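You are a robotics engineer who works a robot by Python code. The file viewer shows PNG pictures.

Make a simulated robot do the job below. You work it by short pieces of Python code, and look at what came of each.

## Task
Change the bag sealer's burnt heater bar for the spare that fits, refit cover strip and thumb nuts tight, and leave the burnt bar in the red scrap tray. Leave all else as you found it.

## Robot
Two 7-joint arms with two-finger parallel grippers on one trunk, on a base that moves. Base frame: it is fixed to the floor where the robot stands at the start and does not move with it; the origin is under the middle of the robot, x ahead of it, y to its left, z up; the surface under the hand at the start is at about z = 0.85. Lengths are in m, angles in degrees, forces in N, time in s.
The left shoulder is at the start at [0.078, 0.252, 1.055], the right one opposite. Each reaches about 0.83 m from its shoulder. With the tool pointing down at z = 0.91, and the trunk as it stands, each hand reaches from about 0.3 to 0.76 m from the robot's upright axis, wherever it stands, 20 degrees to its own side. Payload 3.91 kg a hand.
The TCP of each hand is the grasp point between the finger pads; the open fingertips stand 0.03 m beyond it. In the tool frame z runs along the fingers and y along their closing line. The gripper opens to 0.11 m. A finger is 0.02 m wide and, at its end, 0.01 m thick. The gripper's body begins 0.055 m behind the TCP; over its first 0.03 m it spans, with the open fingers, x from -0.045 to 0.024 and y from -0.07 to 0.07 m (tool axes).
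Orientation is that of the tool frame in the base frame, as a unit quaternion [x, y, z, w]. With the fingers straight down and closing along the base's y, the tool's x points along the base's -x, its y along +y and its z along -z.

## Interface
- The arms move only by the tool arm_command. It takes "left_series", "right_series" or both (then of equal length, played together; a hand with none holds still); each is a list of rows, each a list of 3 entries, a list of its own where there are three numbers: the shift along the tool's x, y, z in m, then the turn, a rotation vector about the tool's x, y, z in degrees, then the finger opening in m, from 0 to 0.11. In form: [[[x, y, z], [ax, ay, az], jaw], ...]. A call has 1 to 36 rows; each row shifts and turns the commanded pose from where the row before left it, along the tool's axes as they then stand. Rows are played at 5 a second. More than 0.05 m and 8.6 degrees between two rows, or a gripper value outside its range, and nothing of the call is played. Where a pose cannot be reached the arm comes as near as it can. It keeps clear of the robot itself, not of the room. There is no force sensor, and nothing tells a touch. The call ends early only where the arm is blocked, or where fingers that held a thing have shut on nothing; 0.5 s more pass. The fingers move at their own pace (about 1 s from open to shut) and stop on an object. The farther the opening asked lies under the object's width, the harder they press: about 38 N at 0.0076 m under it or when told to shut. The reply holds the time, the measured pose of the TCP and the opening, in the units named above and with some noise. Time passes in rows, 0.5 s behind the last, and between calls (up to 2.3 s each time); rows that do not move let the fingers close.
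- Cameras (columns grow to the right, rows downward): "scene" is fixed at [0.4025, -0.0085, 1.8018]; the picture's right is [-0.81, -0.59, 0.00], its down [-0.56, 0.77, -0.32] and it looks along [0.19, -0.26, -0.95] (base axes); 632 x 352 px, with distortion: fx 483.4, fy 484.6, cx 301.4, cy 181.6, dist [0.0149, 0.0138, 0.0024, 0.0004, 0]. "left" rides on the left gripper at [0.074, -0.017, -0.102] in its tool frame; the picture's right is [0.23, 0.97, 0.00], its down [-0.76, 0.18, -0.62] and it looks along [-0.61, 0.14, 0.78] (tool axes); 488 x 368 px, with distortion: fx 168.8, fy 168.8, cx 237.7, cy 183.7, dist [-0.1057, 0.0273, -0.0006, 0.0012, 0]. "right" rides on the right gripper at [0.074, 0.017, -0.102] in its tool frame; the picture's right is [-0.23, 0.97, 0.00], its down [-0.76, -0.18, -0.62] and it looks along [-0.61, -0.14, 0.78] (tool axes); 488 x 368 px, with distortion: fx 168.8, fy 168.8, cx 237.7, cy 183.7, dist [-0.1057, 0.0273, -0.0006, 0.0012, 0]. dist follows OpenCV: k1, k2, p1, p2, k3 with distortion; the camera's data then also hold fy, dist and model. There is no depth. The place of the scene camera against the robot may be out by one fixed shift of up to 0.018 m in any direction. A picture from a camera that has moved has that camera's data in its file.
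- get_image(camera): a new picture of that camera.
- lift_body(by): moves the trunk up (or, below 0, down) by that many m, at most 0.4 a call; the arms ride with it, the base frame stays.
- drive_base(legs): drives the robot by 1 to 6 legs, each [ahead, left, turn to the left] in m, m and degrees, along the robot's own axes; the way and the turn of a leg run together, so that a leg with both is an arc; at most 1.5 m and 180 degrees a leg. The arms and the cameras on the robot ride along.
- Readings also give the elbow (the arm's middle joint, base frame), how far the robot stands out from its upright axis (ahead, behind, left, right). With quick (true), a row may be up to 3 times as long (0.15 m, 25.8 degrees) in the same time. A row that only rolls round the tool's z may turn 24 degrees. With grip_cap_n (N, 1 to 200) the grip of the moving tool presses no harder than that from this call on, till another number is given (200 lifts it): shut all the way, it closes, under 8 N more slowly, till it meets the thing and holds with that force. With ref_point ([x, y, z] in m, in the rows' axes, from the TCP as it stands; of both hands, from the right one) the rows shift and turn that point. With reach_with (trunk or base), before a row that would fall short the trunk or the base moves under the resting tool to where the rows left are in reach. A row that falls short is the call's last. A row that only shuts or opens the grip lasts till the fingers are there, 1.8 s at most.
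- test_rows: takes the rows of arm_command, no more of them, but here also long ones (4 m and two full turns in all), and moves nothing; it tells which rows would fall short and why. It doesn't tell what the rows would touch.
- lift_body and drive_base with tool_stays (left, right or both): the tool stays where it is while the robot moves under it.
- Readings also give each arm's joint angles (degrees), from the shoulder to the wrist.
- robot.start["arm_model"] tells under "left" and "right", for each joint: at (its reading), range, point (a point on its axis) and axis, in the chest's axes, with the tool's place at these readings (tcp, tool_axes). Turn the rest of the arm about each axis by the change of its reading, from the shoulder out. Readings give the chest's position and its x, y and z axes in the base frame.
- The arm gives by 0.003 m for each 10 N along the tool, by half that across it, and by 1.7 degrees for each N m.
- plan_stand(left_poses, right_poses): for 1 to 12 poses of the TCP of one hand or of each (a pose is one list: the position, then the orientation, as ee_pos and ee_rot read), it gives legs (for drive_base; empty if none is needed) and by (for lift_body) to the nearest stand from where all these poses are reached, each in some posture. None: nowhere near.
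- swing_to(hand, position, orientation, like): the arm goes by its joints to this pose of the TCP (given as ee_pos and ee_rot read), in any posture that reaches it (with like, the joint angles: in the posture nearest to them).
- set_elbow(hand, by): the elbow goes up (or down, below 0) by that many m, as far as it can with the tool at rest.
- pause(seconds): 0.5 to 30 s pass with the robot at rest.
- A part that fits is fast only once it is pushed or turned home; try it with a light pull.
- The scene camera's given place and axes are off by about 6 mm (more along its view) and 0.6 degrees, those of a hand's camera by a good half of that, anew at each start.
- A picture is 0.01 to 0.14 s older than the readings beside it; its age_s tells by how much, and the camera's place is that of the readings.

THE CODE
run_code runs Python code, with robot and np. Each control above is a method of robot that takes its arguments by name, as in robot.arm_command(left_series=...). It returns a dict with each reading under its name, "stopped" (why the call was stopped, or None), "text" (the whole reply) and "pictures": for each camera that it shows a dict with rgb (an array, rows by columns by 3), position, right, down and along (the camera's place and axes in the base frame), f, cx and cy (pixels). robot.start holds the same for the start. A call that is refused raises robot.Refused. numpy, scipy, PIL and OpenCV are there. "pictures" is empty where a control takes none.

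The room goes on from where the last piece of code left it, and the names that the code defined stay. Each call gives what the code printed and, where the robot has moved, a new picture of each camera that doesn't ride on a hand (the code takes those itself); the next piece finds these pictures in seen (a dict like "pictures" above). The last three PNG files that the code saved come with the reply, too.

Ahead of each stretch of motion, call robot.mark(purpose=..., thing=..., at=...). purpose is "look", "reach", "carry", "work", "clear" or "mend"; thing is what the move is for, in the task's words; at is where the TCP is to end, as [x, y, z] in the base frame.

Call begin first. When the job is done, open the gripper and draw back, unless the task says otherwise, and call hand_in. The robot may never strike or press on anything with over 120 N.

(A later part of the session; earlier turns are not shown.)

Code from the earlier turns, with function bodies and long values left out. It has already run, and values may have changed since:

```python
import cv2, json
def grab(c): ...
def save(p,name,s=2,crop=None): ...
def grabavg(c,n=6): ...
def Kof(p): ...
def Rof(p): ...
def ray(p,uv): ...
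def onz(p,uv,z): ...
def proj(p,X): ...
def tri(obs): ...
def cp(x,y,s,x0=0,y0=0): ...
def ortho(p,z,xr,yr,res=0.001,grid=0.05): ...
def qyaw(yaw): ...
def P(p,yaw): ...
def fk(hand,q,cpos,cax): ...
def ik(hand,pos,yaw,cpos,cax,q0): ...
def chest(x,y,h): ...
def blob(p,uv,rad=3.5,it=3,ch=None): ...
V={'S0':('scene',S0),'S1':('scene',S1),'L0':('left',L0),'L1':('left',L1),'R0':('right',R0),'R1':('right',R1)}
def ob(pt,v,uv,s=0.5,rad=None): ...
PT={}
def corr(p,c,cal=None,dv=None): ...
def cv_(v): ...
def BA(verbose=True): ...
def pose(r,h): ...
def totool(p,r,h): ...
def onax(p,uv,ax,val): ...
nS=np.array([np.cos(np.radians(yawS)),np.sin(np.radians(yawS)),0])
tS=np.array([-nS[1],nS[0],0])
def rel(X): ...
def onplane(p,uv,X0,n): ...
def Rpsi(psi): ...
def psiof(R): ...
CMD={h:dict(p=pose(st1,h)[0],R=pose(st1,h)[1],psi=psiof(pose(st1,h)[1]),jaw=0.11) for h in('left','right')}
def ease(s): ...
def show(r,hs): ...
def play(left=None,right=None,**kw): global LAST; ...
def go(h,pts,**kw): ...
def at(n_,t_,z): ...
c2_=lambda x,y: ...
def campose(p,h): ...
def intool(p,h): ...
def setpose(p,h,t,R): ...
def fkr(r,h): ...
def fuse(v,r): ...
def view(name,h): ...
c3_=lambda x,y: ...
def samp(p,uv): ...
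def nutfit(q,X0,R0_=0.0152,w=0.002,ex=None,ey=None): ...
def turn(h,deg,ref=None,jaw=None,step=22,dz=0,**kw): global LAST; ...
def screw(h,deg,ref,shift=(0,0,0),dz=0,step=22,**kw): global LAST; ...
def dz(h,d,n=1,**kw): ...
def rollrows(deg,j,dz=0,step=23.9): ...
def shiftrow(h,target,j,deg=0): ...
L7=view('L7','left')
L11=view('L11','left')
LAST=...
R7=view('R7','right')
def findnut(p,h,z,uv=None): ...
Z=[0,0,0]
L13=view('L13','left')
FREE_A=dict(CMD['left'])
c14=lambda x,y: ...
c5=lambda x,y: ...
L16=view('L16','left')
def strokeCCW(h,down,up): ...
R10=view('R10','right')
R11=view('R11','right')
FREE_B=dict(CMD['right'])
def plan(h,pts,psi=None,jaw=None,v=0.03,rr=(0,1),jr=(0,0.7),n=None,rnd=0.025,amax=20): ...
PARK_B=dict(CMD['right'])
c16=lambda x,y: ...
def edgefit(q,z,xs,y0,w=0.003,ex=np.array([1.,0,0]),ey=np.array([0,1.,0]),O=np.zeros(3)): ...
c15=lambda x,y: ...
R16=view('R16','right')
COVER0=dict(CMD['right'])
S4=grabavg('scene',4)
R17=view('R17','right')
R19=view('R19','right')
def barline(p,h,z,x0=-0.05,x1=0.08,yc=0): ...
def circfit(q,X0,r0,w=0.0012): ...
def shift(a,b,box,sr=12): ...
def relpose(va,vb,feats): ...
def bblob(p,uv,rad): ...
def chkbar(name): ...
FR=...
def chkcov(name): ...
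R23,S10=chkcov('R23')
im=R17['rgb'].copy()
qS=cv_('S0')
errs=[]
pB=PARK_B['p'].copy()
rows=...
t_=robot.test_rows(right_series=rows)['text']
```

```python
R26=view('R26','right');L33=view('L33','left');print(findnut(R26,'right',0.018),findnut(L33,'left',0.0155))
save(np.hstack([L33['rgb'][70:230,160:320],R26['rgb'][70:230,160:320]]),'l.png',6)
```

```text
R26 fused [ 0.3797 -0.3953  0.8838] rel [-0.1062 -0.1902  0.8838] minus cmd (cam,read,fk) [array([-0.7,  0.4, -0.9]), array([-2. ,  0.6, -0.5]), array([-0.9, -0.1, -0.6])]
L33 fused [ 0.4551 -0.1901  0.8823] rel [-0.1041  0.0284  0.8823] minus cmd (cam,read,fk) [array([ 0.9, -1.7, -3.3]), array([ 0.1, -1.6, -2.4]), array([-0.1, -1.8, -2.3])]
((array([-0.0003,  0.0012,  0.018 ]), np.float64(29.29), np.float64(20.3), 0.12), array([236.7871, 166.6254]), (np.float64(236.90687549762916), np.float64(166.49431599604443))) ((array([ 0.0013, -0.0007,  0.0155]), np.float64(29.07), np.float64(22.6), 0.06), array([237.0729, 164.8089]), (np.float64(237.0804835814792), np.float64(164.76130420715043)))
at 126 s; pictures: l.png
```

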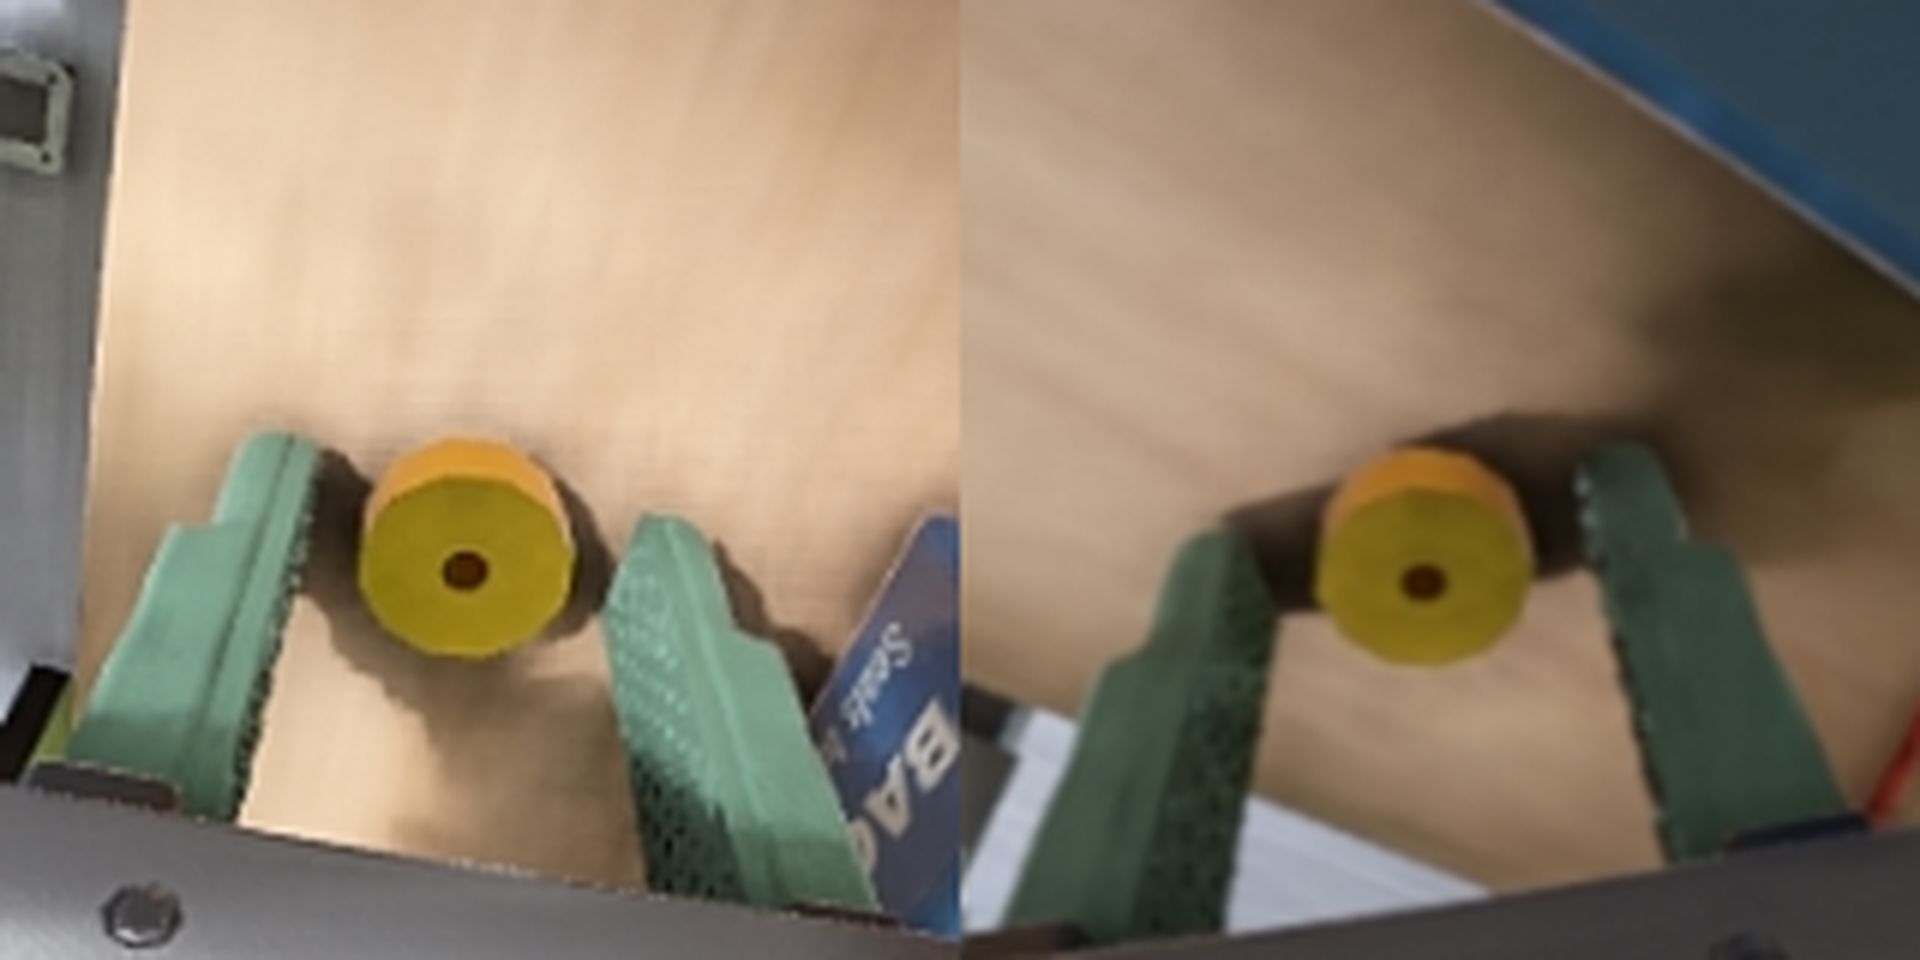

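```python
play(left=[[[0.0004,0,-0.0007],Z,0.038],[Z,Z,0.02]],right=[[Z,Z,0.039],[Z,Z,0.02]])
tA=np.r_[FREE_A['p'][:2],0.981];tB=np.r_[FREE_B['p'][:2],0.980]
fa=findnut(grabavg('left',3),'left',0.0175);fb=findnut(grabavg('right',3),'right',0.017);print(fa,fb)
tA=tA-CMD['left']['R']@np.array([fa[0][0][0]+0.0005,0,0])
if 0.025<LAST['left_finger_gap']<0.031 and 0.025<LAST['right_finger_gap']<0.031:
    robot.mark(purpose='carry',thing='both thumb nuts',at=tA.tolist())
    fin=[[[0,0,0.002],Z,0.02],[[0,0,0.001],Z,0.02]]
    lr=plan('left',[np.r_[CMD['left']['p'][:2],0.995],tA+[0,0,0.016],tA+[0,0,0.003]],psi=270,n=9,rnd=0.04)+fin
    rr_=plan('right',[np.r_[CMD['right']['p'][:2],0.995],tB+[0,0,0.016],tB+[0,0,0.003]],n=9,rnd=0.04)+fin
    t_=robot.test_rows(left_series=lr,right_series=rr_)['text'];print(t_)
    if t_.startswith('every'): play(left=lr,right=rr_)
```

```text
t 127.4 left pos [ 0.4548 -0.1883  0.8838] rel [-0.105   0.03    0.8838] psi -89.91 err mm [-0.1 -0.3 -1.9] rot [-0.12 -0.23 -0.21] gap 0.0271 q [159.2, 10.4, -126.3, 113.0, -61.5, 54.1, 172.9] STOP: None
t 127.4 right pos [ 0.3791 -0.3952  0.8844] rel [-0.1068 -0.1903  0.8844] psi -138.11 err mm [-1.8  0.4 -0.1] rot [-0.22 -0.04 -0.11] gap 0.029 q [120.7, 46.6, -84.8, 123.6, 91.0, -94.1, -146.3] STOP: None
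((array([-0.0011,  0.    ,  0.0175]), np.float64(29.16), np.float64(20.5), 0.17), array([237.2737, 165.9721]), (np.float64(237.25232606967512), np.float64(165.99663504835792))) ((array([0.0004, 0.0006, 0.017 ]), np.float64(28.92), np.float64(19.5), 0.12), array([235.8125, 166.7305]), (np.float64(235.76184114762668), np.float64(166.60687190889058)))
every row is in reach
t 129.9 left pos [ 0.5426 -0.2522  0.9796] rel [-0.0008 -0.0007  0.9796] psi -89.91 err mm [-1.2 -1.  -1.4] rot [0.09 0.07 0.09] gap 0.0272 q [155.3, 7.3, -116.3, 82.0, -53.9, 76.5, 154.2] STOP: None
t 129.9 right pos [ 0.4772 -0.4409  0.981 ] rel [ 0.001  -0.2004  0.981 ] psi -138.11 err mm [ 1.3 -0.5  1. ] rot [-0.22 -0.04 -0.11] gap 0.029 q [130.0, 37.6, -80.7, 96.1, 97.3, -103.2, -163.5] STOP: None
at 130 s; pictures: scene
```

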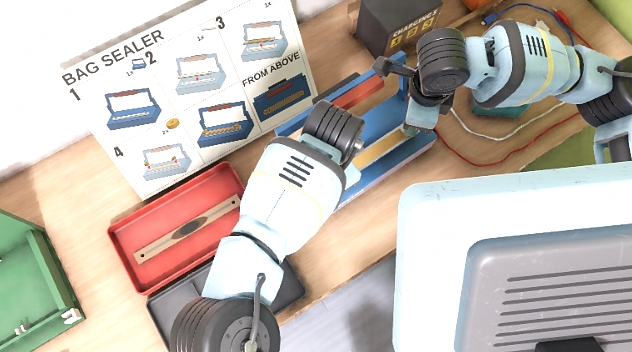

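```python
L34=view('L34','left');R27=view('R27','right')
F2=[((200,72,222,90),0.89),((230,122,254,134),0.915),((305,105,335,128),0.903),((355,135,380,162),0.95),((430,200,460,228),1.008),((405,35,455,60),0.875),((20,190,85,235),0.2),((50,70,100,105),0.3),((310,195,330,218),0.858),((398,112,420,155),0.89)]
for ref in('L9','L11'):print(ref,findnut(V[ref][1],'left',0.0175)[0],relpose(ref,'L34',F2))
print(findnut(L34,'left',0.0175))
print(findnut(R10,'right',0.0172),findnut(R27,'right',0.0172))
save(np.hstack([R10['rgb'],R27['rgb']]),'r.png',2);save(np.hstack([L11['rgb'],L34['rgb']]),'l.png',2)
```

```text
L34 fused [ 0.5432 -0.2521  0.9798] rel [-0.0003 -0.0003  0.9798] minus cmd (cam,read,fk) [array([-0.4, -1.1, -1.3]), array([-1.2, -1. , -1.4]), array([-0.2, -0.5, -0.9])]
R27 fused [ 0.477  -0.4405  0.9802] rel [ 0.0007 -0.2001  0.9802] minus cmd (cam,read,fk) [array([ 1. , -0.3, -0.4]), array([ 1.3, -0.5,  1. ]), array([ 1.1,  0.5, -0.1])]
L9 (array([0.0003, 0.    , 0.0175]), np.float64(29.17), np.float64(22.7), 0.14) ('ntz', array([ 0.07, -0.54, 12.26]), 'rot', array([ 0.18, -0.1 ,  0.34]), array([ 0.07, -0.03, -0.36, -0.75,  1.17,  0.29,  0.18, -0.05, -0.41,  0.2 ,  0.24,  0.1 , -1.  , -0.02,  0.03,  0.29, -0.18]), [0.816, 0.736, 0.83, 0.561, 0.569, 0.861, 0.866, 0.948, 0.955, 0.864])
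L11 (array([0.    , 0.    , 0.0175]), np.float64(29.25), np.float64(23.0), 0.17) ('ntz', array([-0.07, -0.79, 11.94]), 'rot', array([0.24, 0.04, 0.71]), array([-0.15, -0.82,  0.79,  0.37,  0.06, -0.03, -0.11,  0.19,  0.32,  0.04, -0.85, -0.04, -0.12,  0.27, -0.47]), [0.719, 0.737, 0.856, 0.568, 0.516, 0.829, 0.815, 0.941, 0.965, 0.864])
((array([-0.001 , -0.0001,  0.0175]), np.float64(29.21), np.float64(20.4), 0.12), array([237.1755, 165.8697]), (np.float64(237.44307494241556), np.float64(166.27407847543688)))
((array([-0.0001,  0.0005,  0.0172]), np.float64(28.94), np.float64(21.3), 0.15), array([235.9112, 167.1097]), (np.float64(236.12281251438463), np.float64(167.05723221171672))) ((array([0.0005, 0.0005, 0.0172]), np.float64(29.13), np.float64(20.5), 0.11), array([235.712 , 166.5396]), (np.float64(235.79708988529077), np.float64(166.6617090757969)))
at 130 s; pictures: r.png, l.png
```

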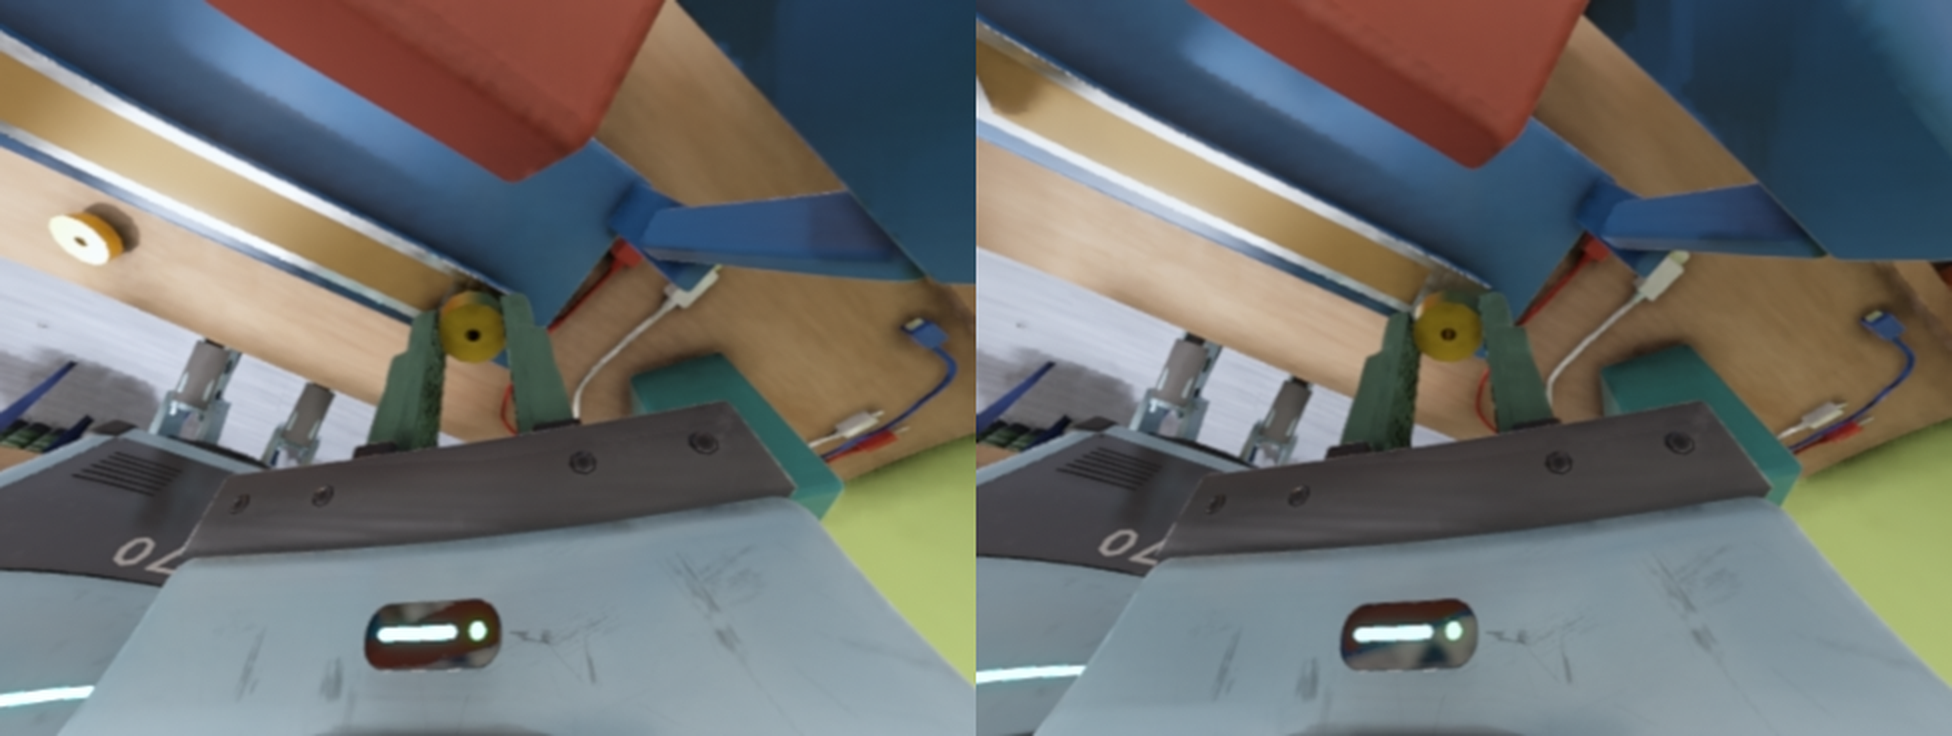

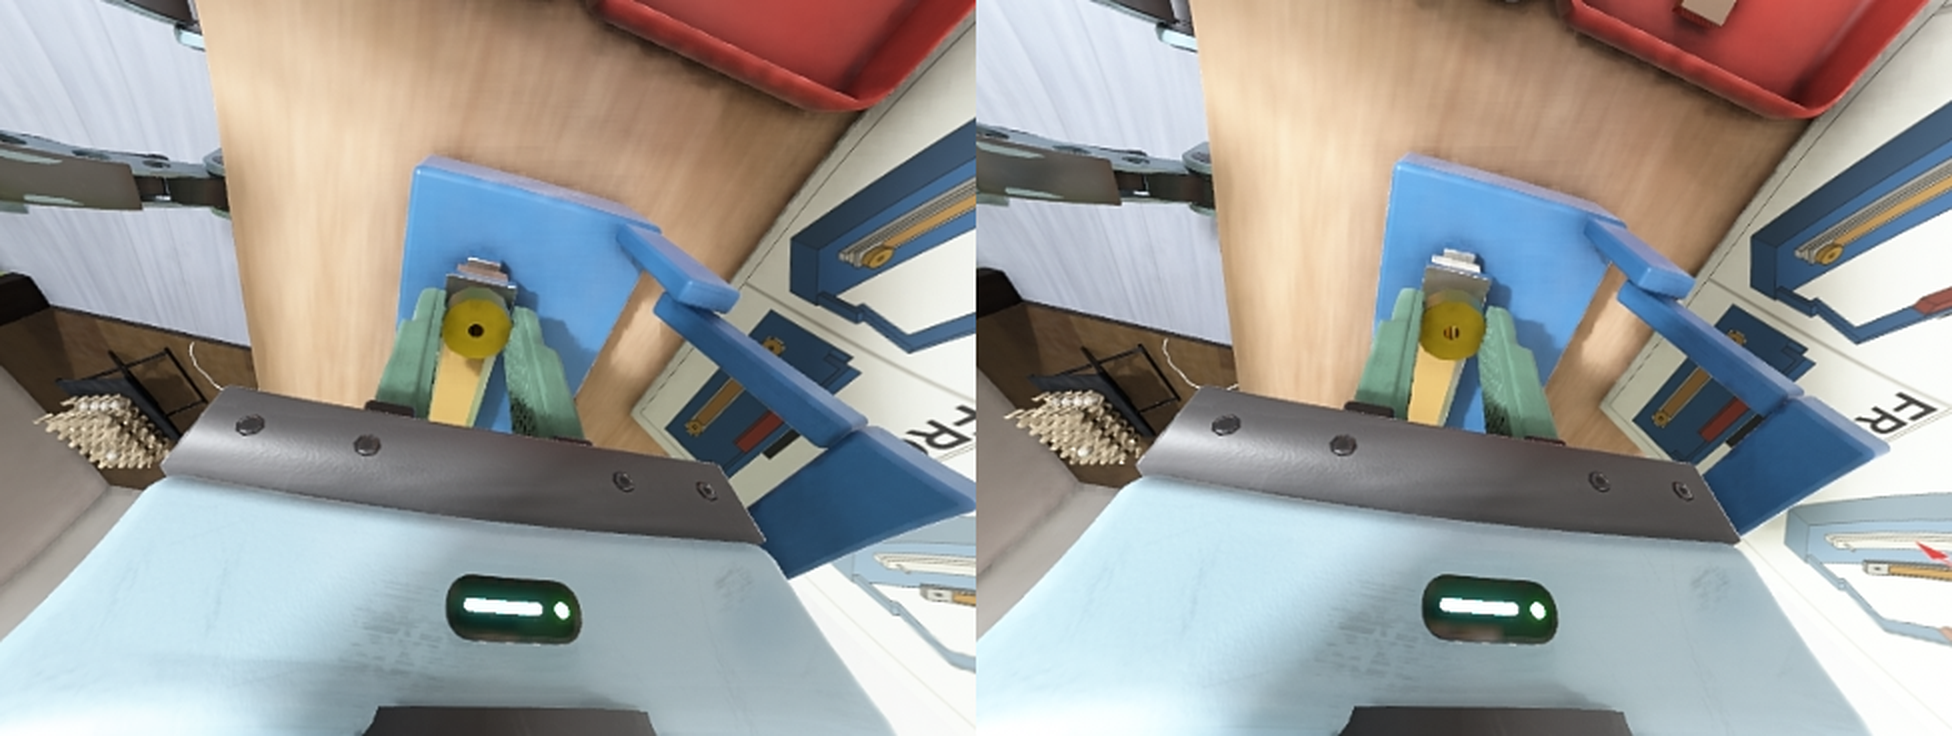

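```python
FB=[((448,155,478,178),0.858),((415,202,450,226),0.858),((280,172,305,200),0.855),((247,80,266,95),1.033),((80,190,118,218),0.2),((135,200,165,228),0.2),((0,175,45,222),0.1),((310,180,328,198),0.853),((345,170,370,188),0.96)]
print(relpose('R10','R11',FB));print(relpose('R11','R27',FB))
print(findnut(R11,'right',0.0182))
save(np.hstack([q['rgb'][100:190,190:290] for q in(R10,R11,R27)]),'r.png',6.4);save(np.hstack([q['rgb'][105:195,190:290] for q in(L11,L13,L34)]),'l.png',6.4)
print(relpose('L13','L34',F2))
```

```text
('ntz', array([-0.79, -0.37,  6.08]), 'rot', array([-0.05,  0.13, -0.14]), array([ 0.42,  0.03,  0.05,  0.02, -0.11,  0.29,  0.03,  0.04, -0.67,  0.24, -0.31,  0.11,  0.01, -0.52,  0.12, -0.16, -1.52, -2.37, -0.08, -0.09,  0.17]), [0.941, 0.913, 0.927, 0.87, 0.962, 0.963, 0.947, 0.911, 0.843])
('ntz', array([ 1.11, -0.19,  4.27]), 'rot', array([-0.13, -0.03,  0.02]), array([ 0.05, -0.09,  0.38, -0.04, -0.14,  0.71,  0.03,  0.02, -0.15,  0.05,  0.05, -0.09, -0.05, -0.07,  0.06,  0.21, -0.58, -0.26, -0.08,  0.08, -0.27]), [0.942, 0.94, 0.872, 0.937, 0.988, 0.974, 0.991, 0.864, 0.868])
((array([0.0001, 0.0007, 0.0182]), np.float64(29.06), np.float64(22.7), 0.16), array([236.0325, 166.255 ]), (np.float64(236.02219789444104), np.float64(166.27551759647358)))
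('ntz', array([ 0.41, -0.6 ,  6.72]), 'rot', array([-0.17, -0.12,  0.11]), array([-0.21,  0.02,  0.03, -0.2 , -1.17, -1.79,  1.74,  0.15,  0.02,  0.05, -0.87,  0.13,  0.39,  0.43,  0.56,  0.46, -0.07,  0.01,  0.04]), [0.727, 0.758, 0.883, 0.75, 0.854, 0.944, 0.862, 0.964, 0.956, 0.933])
at 130 s; pictures: r.png, l.png
```

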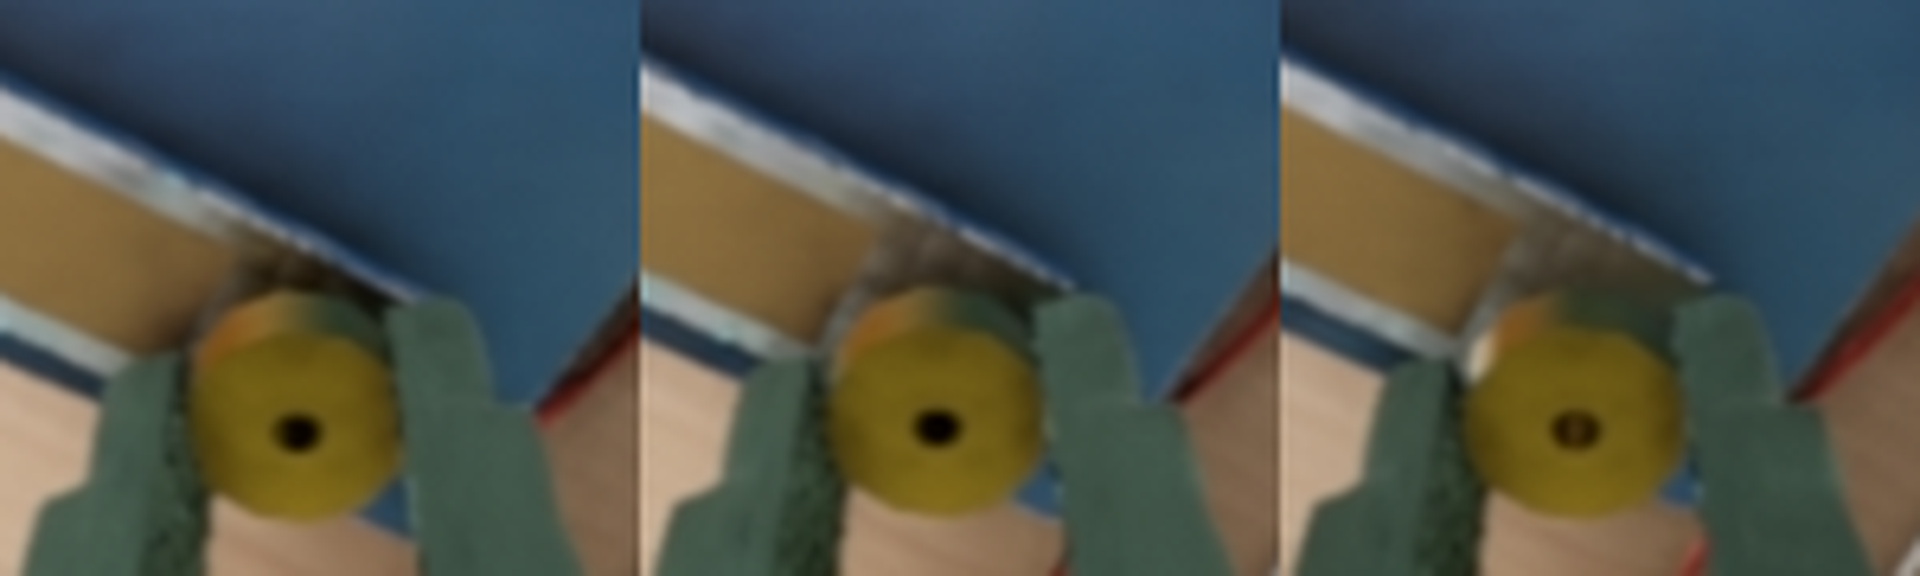

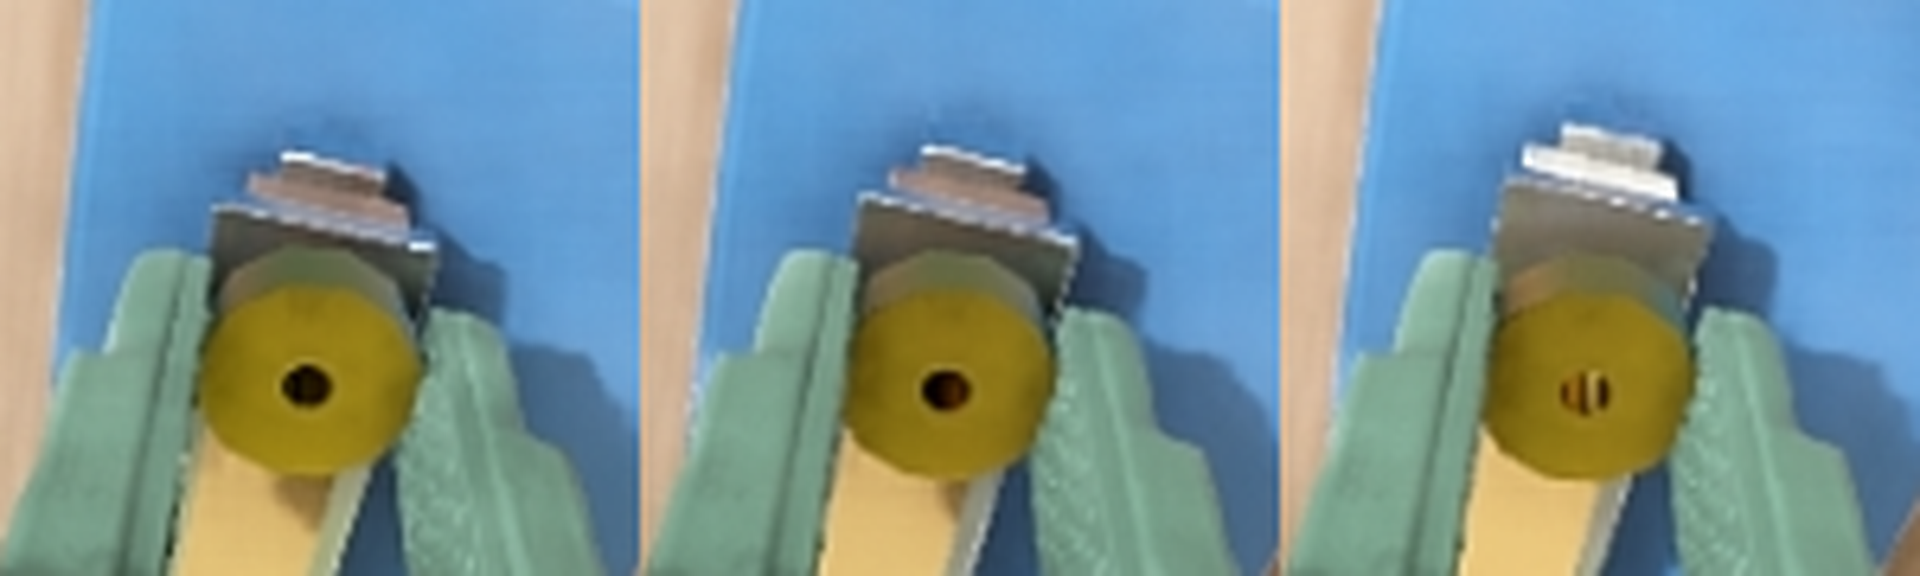

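```python
dn=[[[0,0,d],Z,0.02] for d in(0.002,0.002,0.002,0.002,0.002)]
play(left=shiftrow('left',CMD['left']['p']+0.001*tS-[0,0,0.002],0.02)+dn,right=shiftrow('right',CMD['right']['p']-0.0004*nS-[0,0,0.002],0.02)+dn)
L35=view('L35','left');R28=view('R28','right')
print(relpose('L11','L35',F2)[:4],findnut(L35,'left',0.0175));print(relpose('R10','R28',FB[:-1])[:4],findnut(R28,'right',0.0172))
save(np.hstack([q['rgb'][105:195,190:290] for q in(L11,L35,R10,R28)]),'l.png',4.8)
```

```text
t 131.4 left pos [ 0.5435 -0.2514  0.9688] rel [-0.0002  0.0004  0.9688] psi -89.84 err mm [-0.6 -1.2 -0.2] rot [0.   0.   0.16] gap 0.0272 q [154.5, 7.6, -116.9, 83.1, -54.7, 75.0, 154.6] STOP: None
t 131.4 right pos [ 0.4767 -0.4392  0.9699] rel [-0.     -0.1989  0.9699] psi -138.11 err mm [1.2 1.1 1.9] rot [ 0.11  0.02 -0.11] gap 0.0286 q [128.9, 38.0, -81.0, 96.9, 96.6, -102.2, -163.3] STOP: None
L35 fused [ 0.5435 -0.2511  0.9686] rel [-0.0003  0.0007  0.9686] minus cmd (cam,read,fk) [array([-0.5, -1.3, -0.5]), array([-0.6, -1.2, -0.2]), array([-0.6, -0.2, -0.5])]
R28 fused [ 0.4763 -0.4397  0.9696] rel [-0.0002 -0.1995  0.9696] minus cmd (cam,read,fk) [array([0.9, 0.1, 1.7]), array([1.2, 1.1, 1.9]), array([0.4, 0.7, 1.2])]
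('ntz', array([0.07, 1.25, 0.78]), 'rot', array([0.02, 0.03, 0.64])) ((array([-0.0011,  0.    ,  0.0175]), np.float64(29.15), np.float64(22.3), 0.2), array([237.264 , 166.0052]), (np.float64(237.27510995433659), np.float64(165.99920108833365)))
('ntz', array([-0.36, -0.62,  0.35]), 'rot', array([-0.01,  0.05, -0.15])) ((array([0.0004, 0.0005, 0.0172]), np.float64(29.1), np.float64(20.9), 0.11), array([235.8253, 166.6561]), (np.float64(235.84268600182202), np.float64(166.63748825162534)))
at 131 s; pictures: scene, l.png
```

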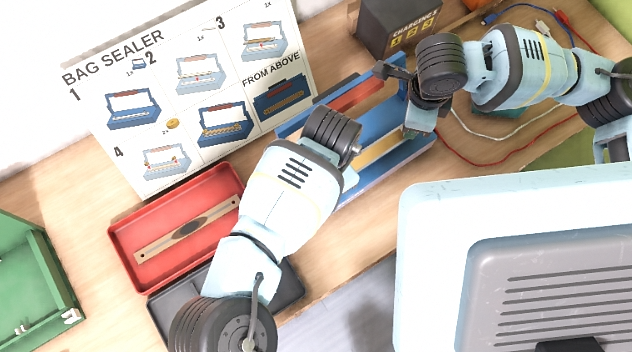

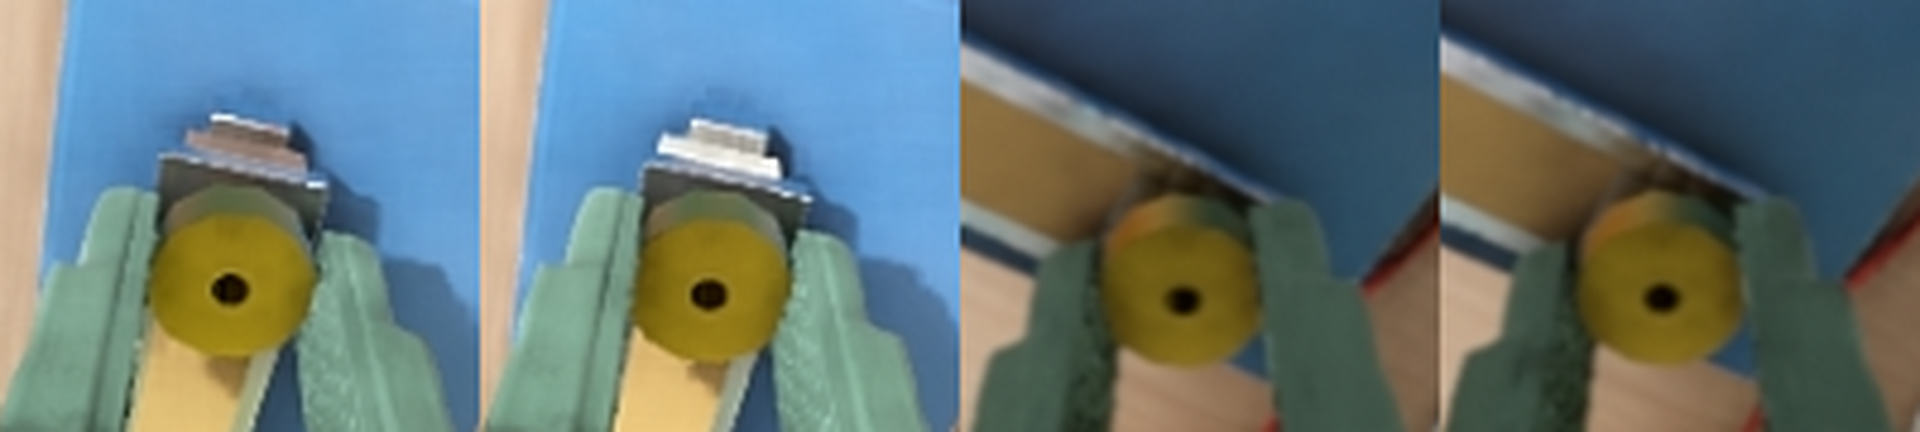

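```python
robot.mark(purpose='work',thing='both thumb nuts (screw tight)',at=[0.5436,-0.2517,0.965])
lr=plan('left',[[0.5437,-0.2514,CMD['left']['p'][2]-0.001]],psi=270-24,n=4,amax=8.5)+rollrows(-306,0.02,dz=-0.001)
rr_=plan('right',[CMD['right']['p']+[0.0003,0,-0.001]],psi=222-24,n=4,amax=8.5)+rollrows(-306,0.02,dz=-0.001)
print(len(lr),len(rr_));t_=robot.test_rows(left_series=lr,right_series=rr_)['text'];print(t_)
if t_.startswith('every'): play(left=lr,right=rr_)
```

```text
17 17
every row is in reach
t 135.2 left pos [ 0.5438 -0.2513  0.9672] rel [0.     0.0006 0.9672] psi -60.14 err mm [0.1 0.1 0.2] rot [-0.07 -0.09 -0.14] gap 0.0272 q [132.8, 11.9, -86.3, 83.0, -80.8, 96.9, -166.7] STOP: None
t 135.2 right pos [ 0.4757 -0.4417  0.9693] rel [-0.0002 -0.2016  0.9693] psi -108.27 err mm [-0.1 -1.4  3.3] rot [-0.1  -0.05 -0.27] gap 0.0286 q [142.6, 38.0, -99.9, 96.9, 105.7, -90.7, 164.5] STOP: None
at 135 s; pictures: scene
```

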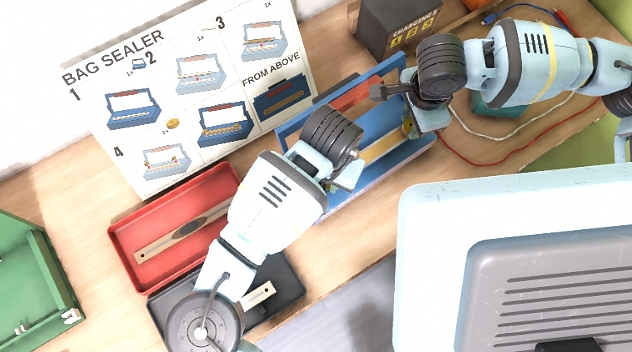

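```python
L36=view('L36','left');R29=view('R29','right')
print(findnut(L36,'left',0.0175),findnut(R29,'right',0.0172))
save(np.hstack([L7['rgb'],L36['rgb']]),'l.png',2);save(np.hstack([R7['rgb'],R29['rgb']]),'r.png',2)
```

```text
L36 fused [ 0.5432 -0.2507  0.9674] rel [-0.0007  0.0009  0.9674] minus cmd (cam,read,fk) [array([-0.4, -0.4, -0.1]), array([0.1, 0.1, 0.2]), array([-1.2,  2.3,  1.1])]
R29 fused [ 0.4755 -0.4403  0.9685] rel [-0.0008 -0.2004  0.9685] minus cmd (cam,read,fk) [array([-0.8, -0.3,  1.1]), array([-0.1, -1.4,  3.3]), array([-0.1,  1.6,  3.1])]
((array([-0.0011,  0.0002,  0.0175]), np.float64(29.21), np.float64(21.5), 0.15), array([237.4754, 166.0398]), (np.float64(237.30852090403494), np.float64(165.96817865388175))) ((array([0.0004, 0.0006, 0.0172]), np.float64(28.77), np.float64(22.7), 0.2), array([235.8655, 166.6185]), (np.float64(236.02507959630918), np.float64(166.72990372106784)))
at 135 s; pictures: l.png, r.png
```

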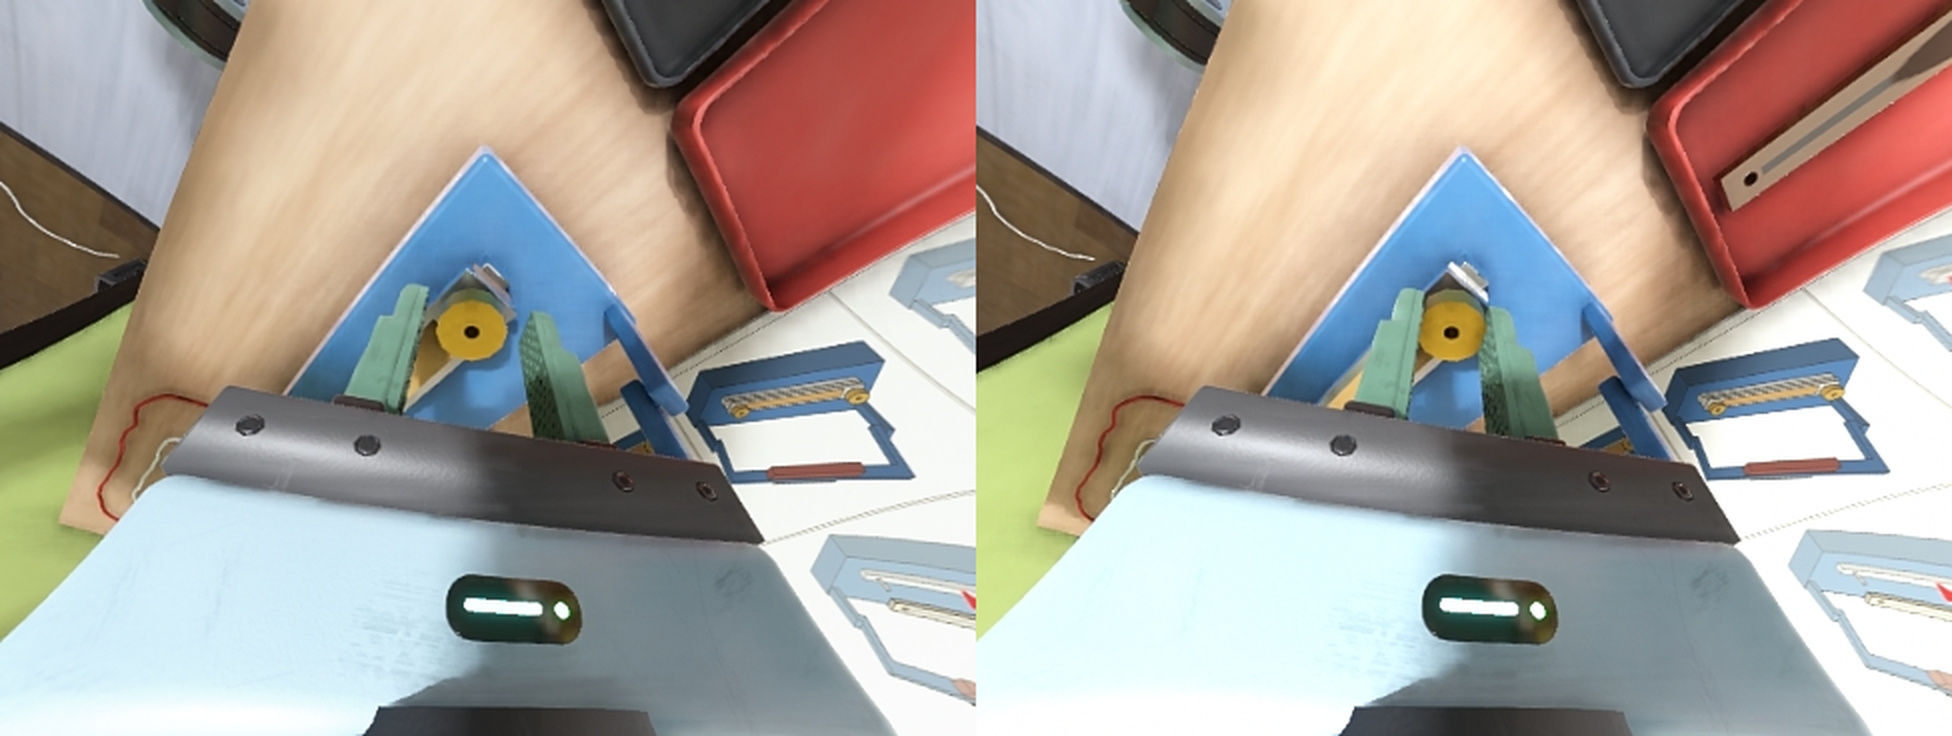

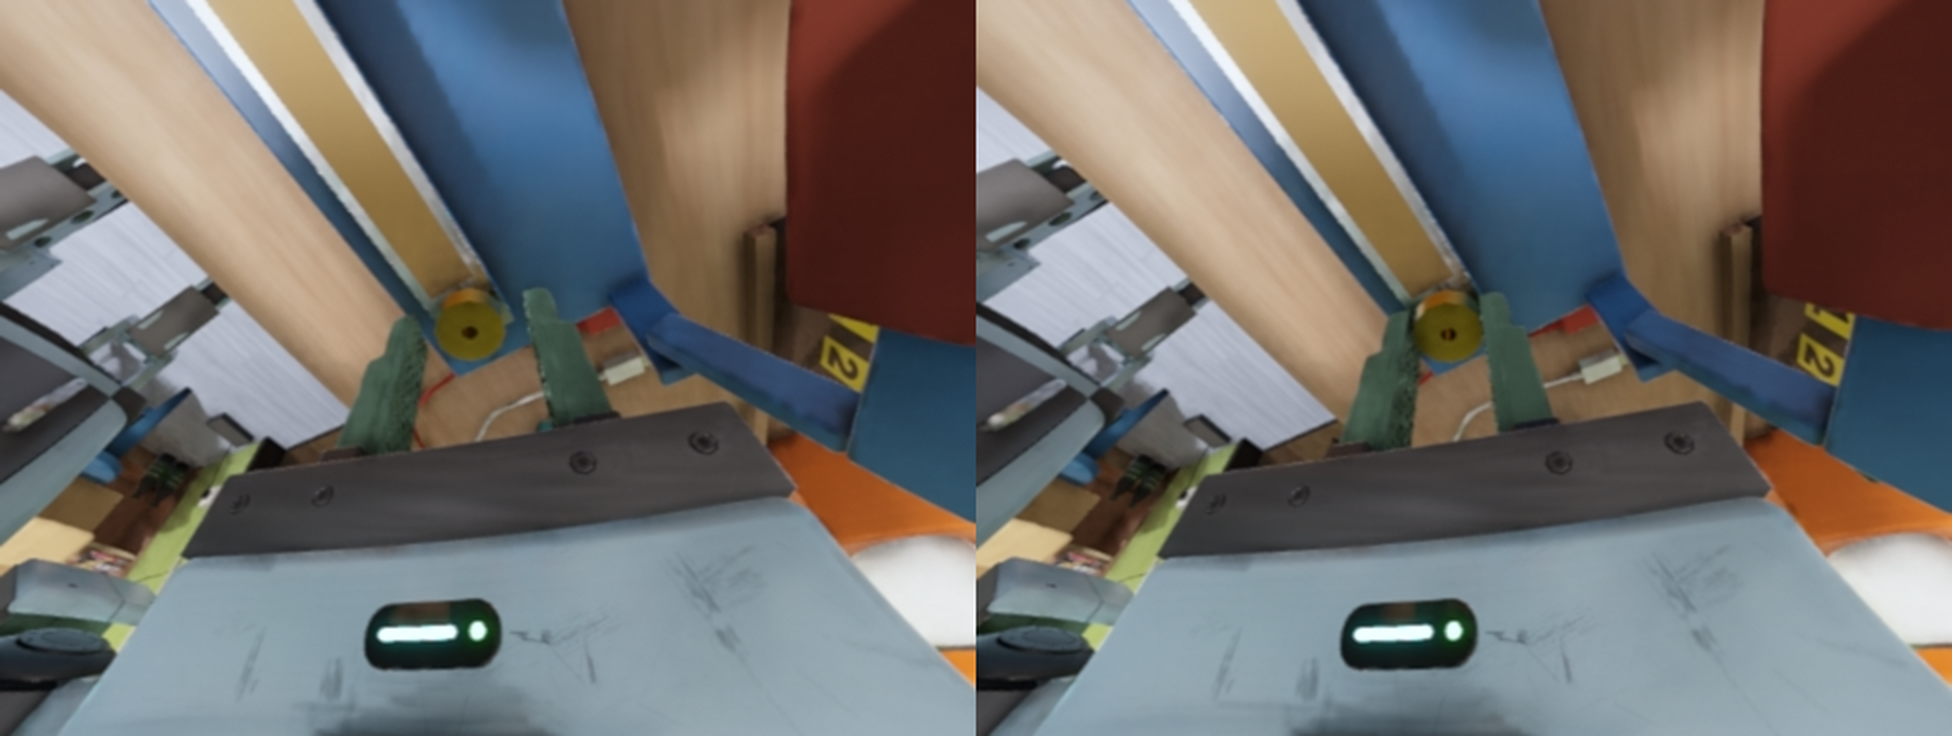

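```python
def cwrows(up,deg=330):
    return [[Z,Z,0.042]]+rollrows(deg,0.042,dz=up)+[[Z,Z,0.02]]+rollrows(-deg,0.02,dz=-0.001*deg/360)
FA2=[((232,68,254,88),0.895),((298,148,322,170),0.903),((322,192,345,212),0.95),((412,168,445,205),0.91),((440,220,465,245),0.95),((375,140,398,160),0.878),((322,32,348,50),0.865),((30,115,70,145),0.0),((62,2,110,32),0.1),((46,195,90,235),0.855)]
FB2=[((300,138,330,160),0.905),((300,175,326,195),0.858),((368,106,392,128),0.87),((408,166,432,195),0.93),((5,75,55,125),0.2),((62,138,115,180),0.2),((65,205,130,250),0.1),((212,178,240,200),0.89)]
prevL,prevR='L36','R29'
for k in range(3):
    r=play(left=cwrows(0.0015 if k==0 else 0),right=cwrows(0.002 if k==0 else 0))
    a,b='Lc%d'%k,'Rc%d'%k;pl=view(a,'left');pr=view(b,'right')
    print(relpose(prevL,a,FA2)[:4],findnut(pl,'left',0.0175)[0]);print(relpose(prevR,b,FB2)[:4],findnut(pr,'right',0.0172)[0])
    lagL=abs((psiof(pose(r,'left')[1])-CMD['left']['psi']+180)%360-180);lagR=abs((psiof(pose(r,'right')[1])-CMD['right']['psi']+180)%360-180)
    if r['stopped'] or max(lagL,lagR)>0.7: break
save(np.hstack([pl['rgb'][70:230,160:320],pr['rgb'][70:230,160:320]]),'l.png',6)
```

```text
t 142.5 left pos [ 0.5434 -0.2525  0.965 ] rel [ 0.0001 -0.0007  0.965 ] psi -60.07 err mm [-0.3 -1.1 -2.6] rot [-0.16 -0.01 -0.07] gap 0.0287 q [132.2, 12.0, -85.8, 83.3, -81.5, 97.0, -166.5] STOP: None
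t 142.5 right pos [ 0.4755 -0.4401  0.9675] rel [-0.0009 -0.2002  0.9675] psi -108.16 err mm [-0.3  0.2  0.4] rot [-0.21 -0.1  -0.16] gap 0.0269 q [142.2, 38.1, -99.3, 97.1, 105.3, -91.1, 164.6] STOP: None
Lc0 fused [ 0.5434 -0.2519  0.9653] rel [-0.0002 -0.0001  0.9653] minus cmd (cam,read,fk) [array([-0.7, -1.2, -1.6]), array([-0.3, -1.1, -2.6]), array([ 0. ,  0.7, -2.5])]
Rc0 fused [ 0.4759 -0.4404  0.9674] rel [-0.0004 -0.2003  0.9674] minus cmd (cam,read,fk) [array([ 0.2, -0.9, -0.4]), array([-0.3,  0.2,  0.4]), array([0.5, 0.3, 0.8])]
('ntz', array([ 0.41, -0.55, -2.47]), 'rot', array([-0.06, -0.07, -0.  ])) (array([-0.0012,  0.0003,  0.0175]), np.float64(29.78), np.float64(23.6), 0.14)
('ntz', array([-0.47, -0.2 , -0.17]), 'rot', array([-0.13,  0.02,  0.02])) (array([0.0012, 0.0003, 0.0172]), np.float64(28.59), np.float64(24.3), 0.25)
t 149.8 left pos [ 0.5434 -0.2522  0.965 ] rel [-0.     -0.0004  0.965 ] psi -60.23 err mm [-0.3 -0.8 -1.7] rot [-0.25  0.06 -0.23] gap 0.0287 q [132.2, 12.0, -86.0, 83.3, -81.3, 96.8, -166.7] STOP: None
t 149.8 right pos [ 0.4755 -0.4412  0.9675] rel [-0.0005 -0.2012  0.9675] psi -107.80 err mm [-0.3 -0.9  1.3] rot [ 0.1  -0.21  0.2 ] gap 0.0287 q [141.6, 38.3, -99.0, 97.1, 105.2, -90.8, 164.2] STOP: None
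Lc1 fused [ 0.5439 -0.2517  0.9648] rel [0.0003 0.0003 0.9648] minus cmd (cam,read,fk) [array([ 0.8, -0.5, -2.8]), array([-0.3, -0.8, -1.7]), array([ 0.2,  0.5, -1. ])]
Rc1 fused [ 0.4764 -0.4406  0.9666] rel [ 0.0002 -0.2004  0.9666] minus cmd (cam,read,fk) [array([ 0.7, -0.4, -0.5]), array([-0.3, -0.9,  1.3]), array([1.4, 0.2, 0.6])]
('ntz', array([ 0.23, -0.3 , -2.54]), 'rot', array([-0.18, -0.03, -0.25])) (array([-0.0009,  0.0001,  0.0175]), np.float64(29.52), np.float64(23.3), 0.09)
('ntz', array([-0.18,  0.19, -1.61]), 'rot', array([0.22, 0.03, 0.47])) (array([0.0004, 0.0003, 0.0172]), np.float64(28.85), np.float64(23.6), 0.15)
t 157.5 left pos [ 0.5435 -0.251   0.9632] rel [-0.0004  0.0008  0.9632] psi -59.98 err mm [-0.2  0.4 -2.6] rot [ 0.01 -0.16  0.02] gap 0.027 q [131.7, 11.9, -85.7, 83.4, -81.9, 97.2, -166.3] STOP: None
t 157.5 right pos [ 0.4763 -0.4407  0.9645] rel [ 0.0001 -0.2005  0.9645] psi -108.32 err mm [ 0.5 -0.4 -0.8] rot [ 0.05 -0.1  -0.32] gap 0.0286 q [141.0, 38.3, -98.6, 97.3, 104.5, -91.1, 164.9] STOP: None
Lc2 fused [ 0.5437 -0.2513  0.9629] rel [-0.      0.0006  0.9629] minus cmd (cam,read,fk) [array([ 0.4, -0.6, -3.3]), array([-0.2,  0.4, -2.6]), array([-0.1,  0.5, -2.6])]
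Rc2 fused [ 0.4762 -0.4411  0.9639] rel [ 0.0001 -0.2009  0.9639] minus cmd (cam,read,fk) [array([-0.6, -1.8, -1.9]), array([ 0.5, -0.4, -0.8]), array([ 1.2, -0.1, -1.4])]
('ntz', array([ 0.22, -0.17, -5.37]), 'rot', array([ 0.17, -0.08, -0.13])) (array([-0.0023,  0.0005,  0.0175]), np.float64(29.99), np.float64(20.4), 0.21)
('ntz', array([ 0.03, -0.15, -4.84]), 'rot', array([-0.06, -0.09, -0.21])) (array([-0.0007,  0.0001,  0.0172]), np.float64(29.29), np.float64(23.7), 0.12)
at 158 s; pictures: scene, l.png
```

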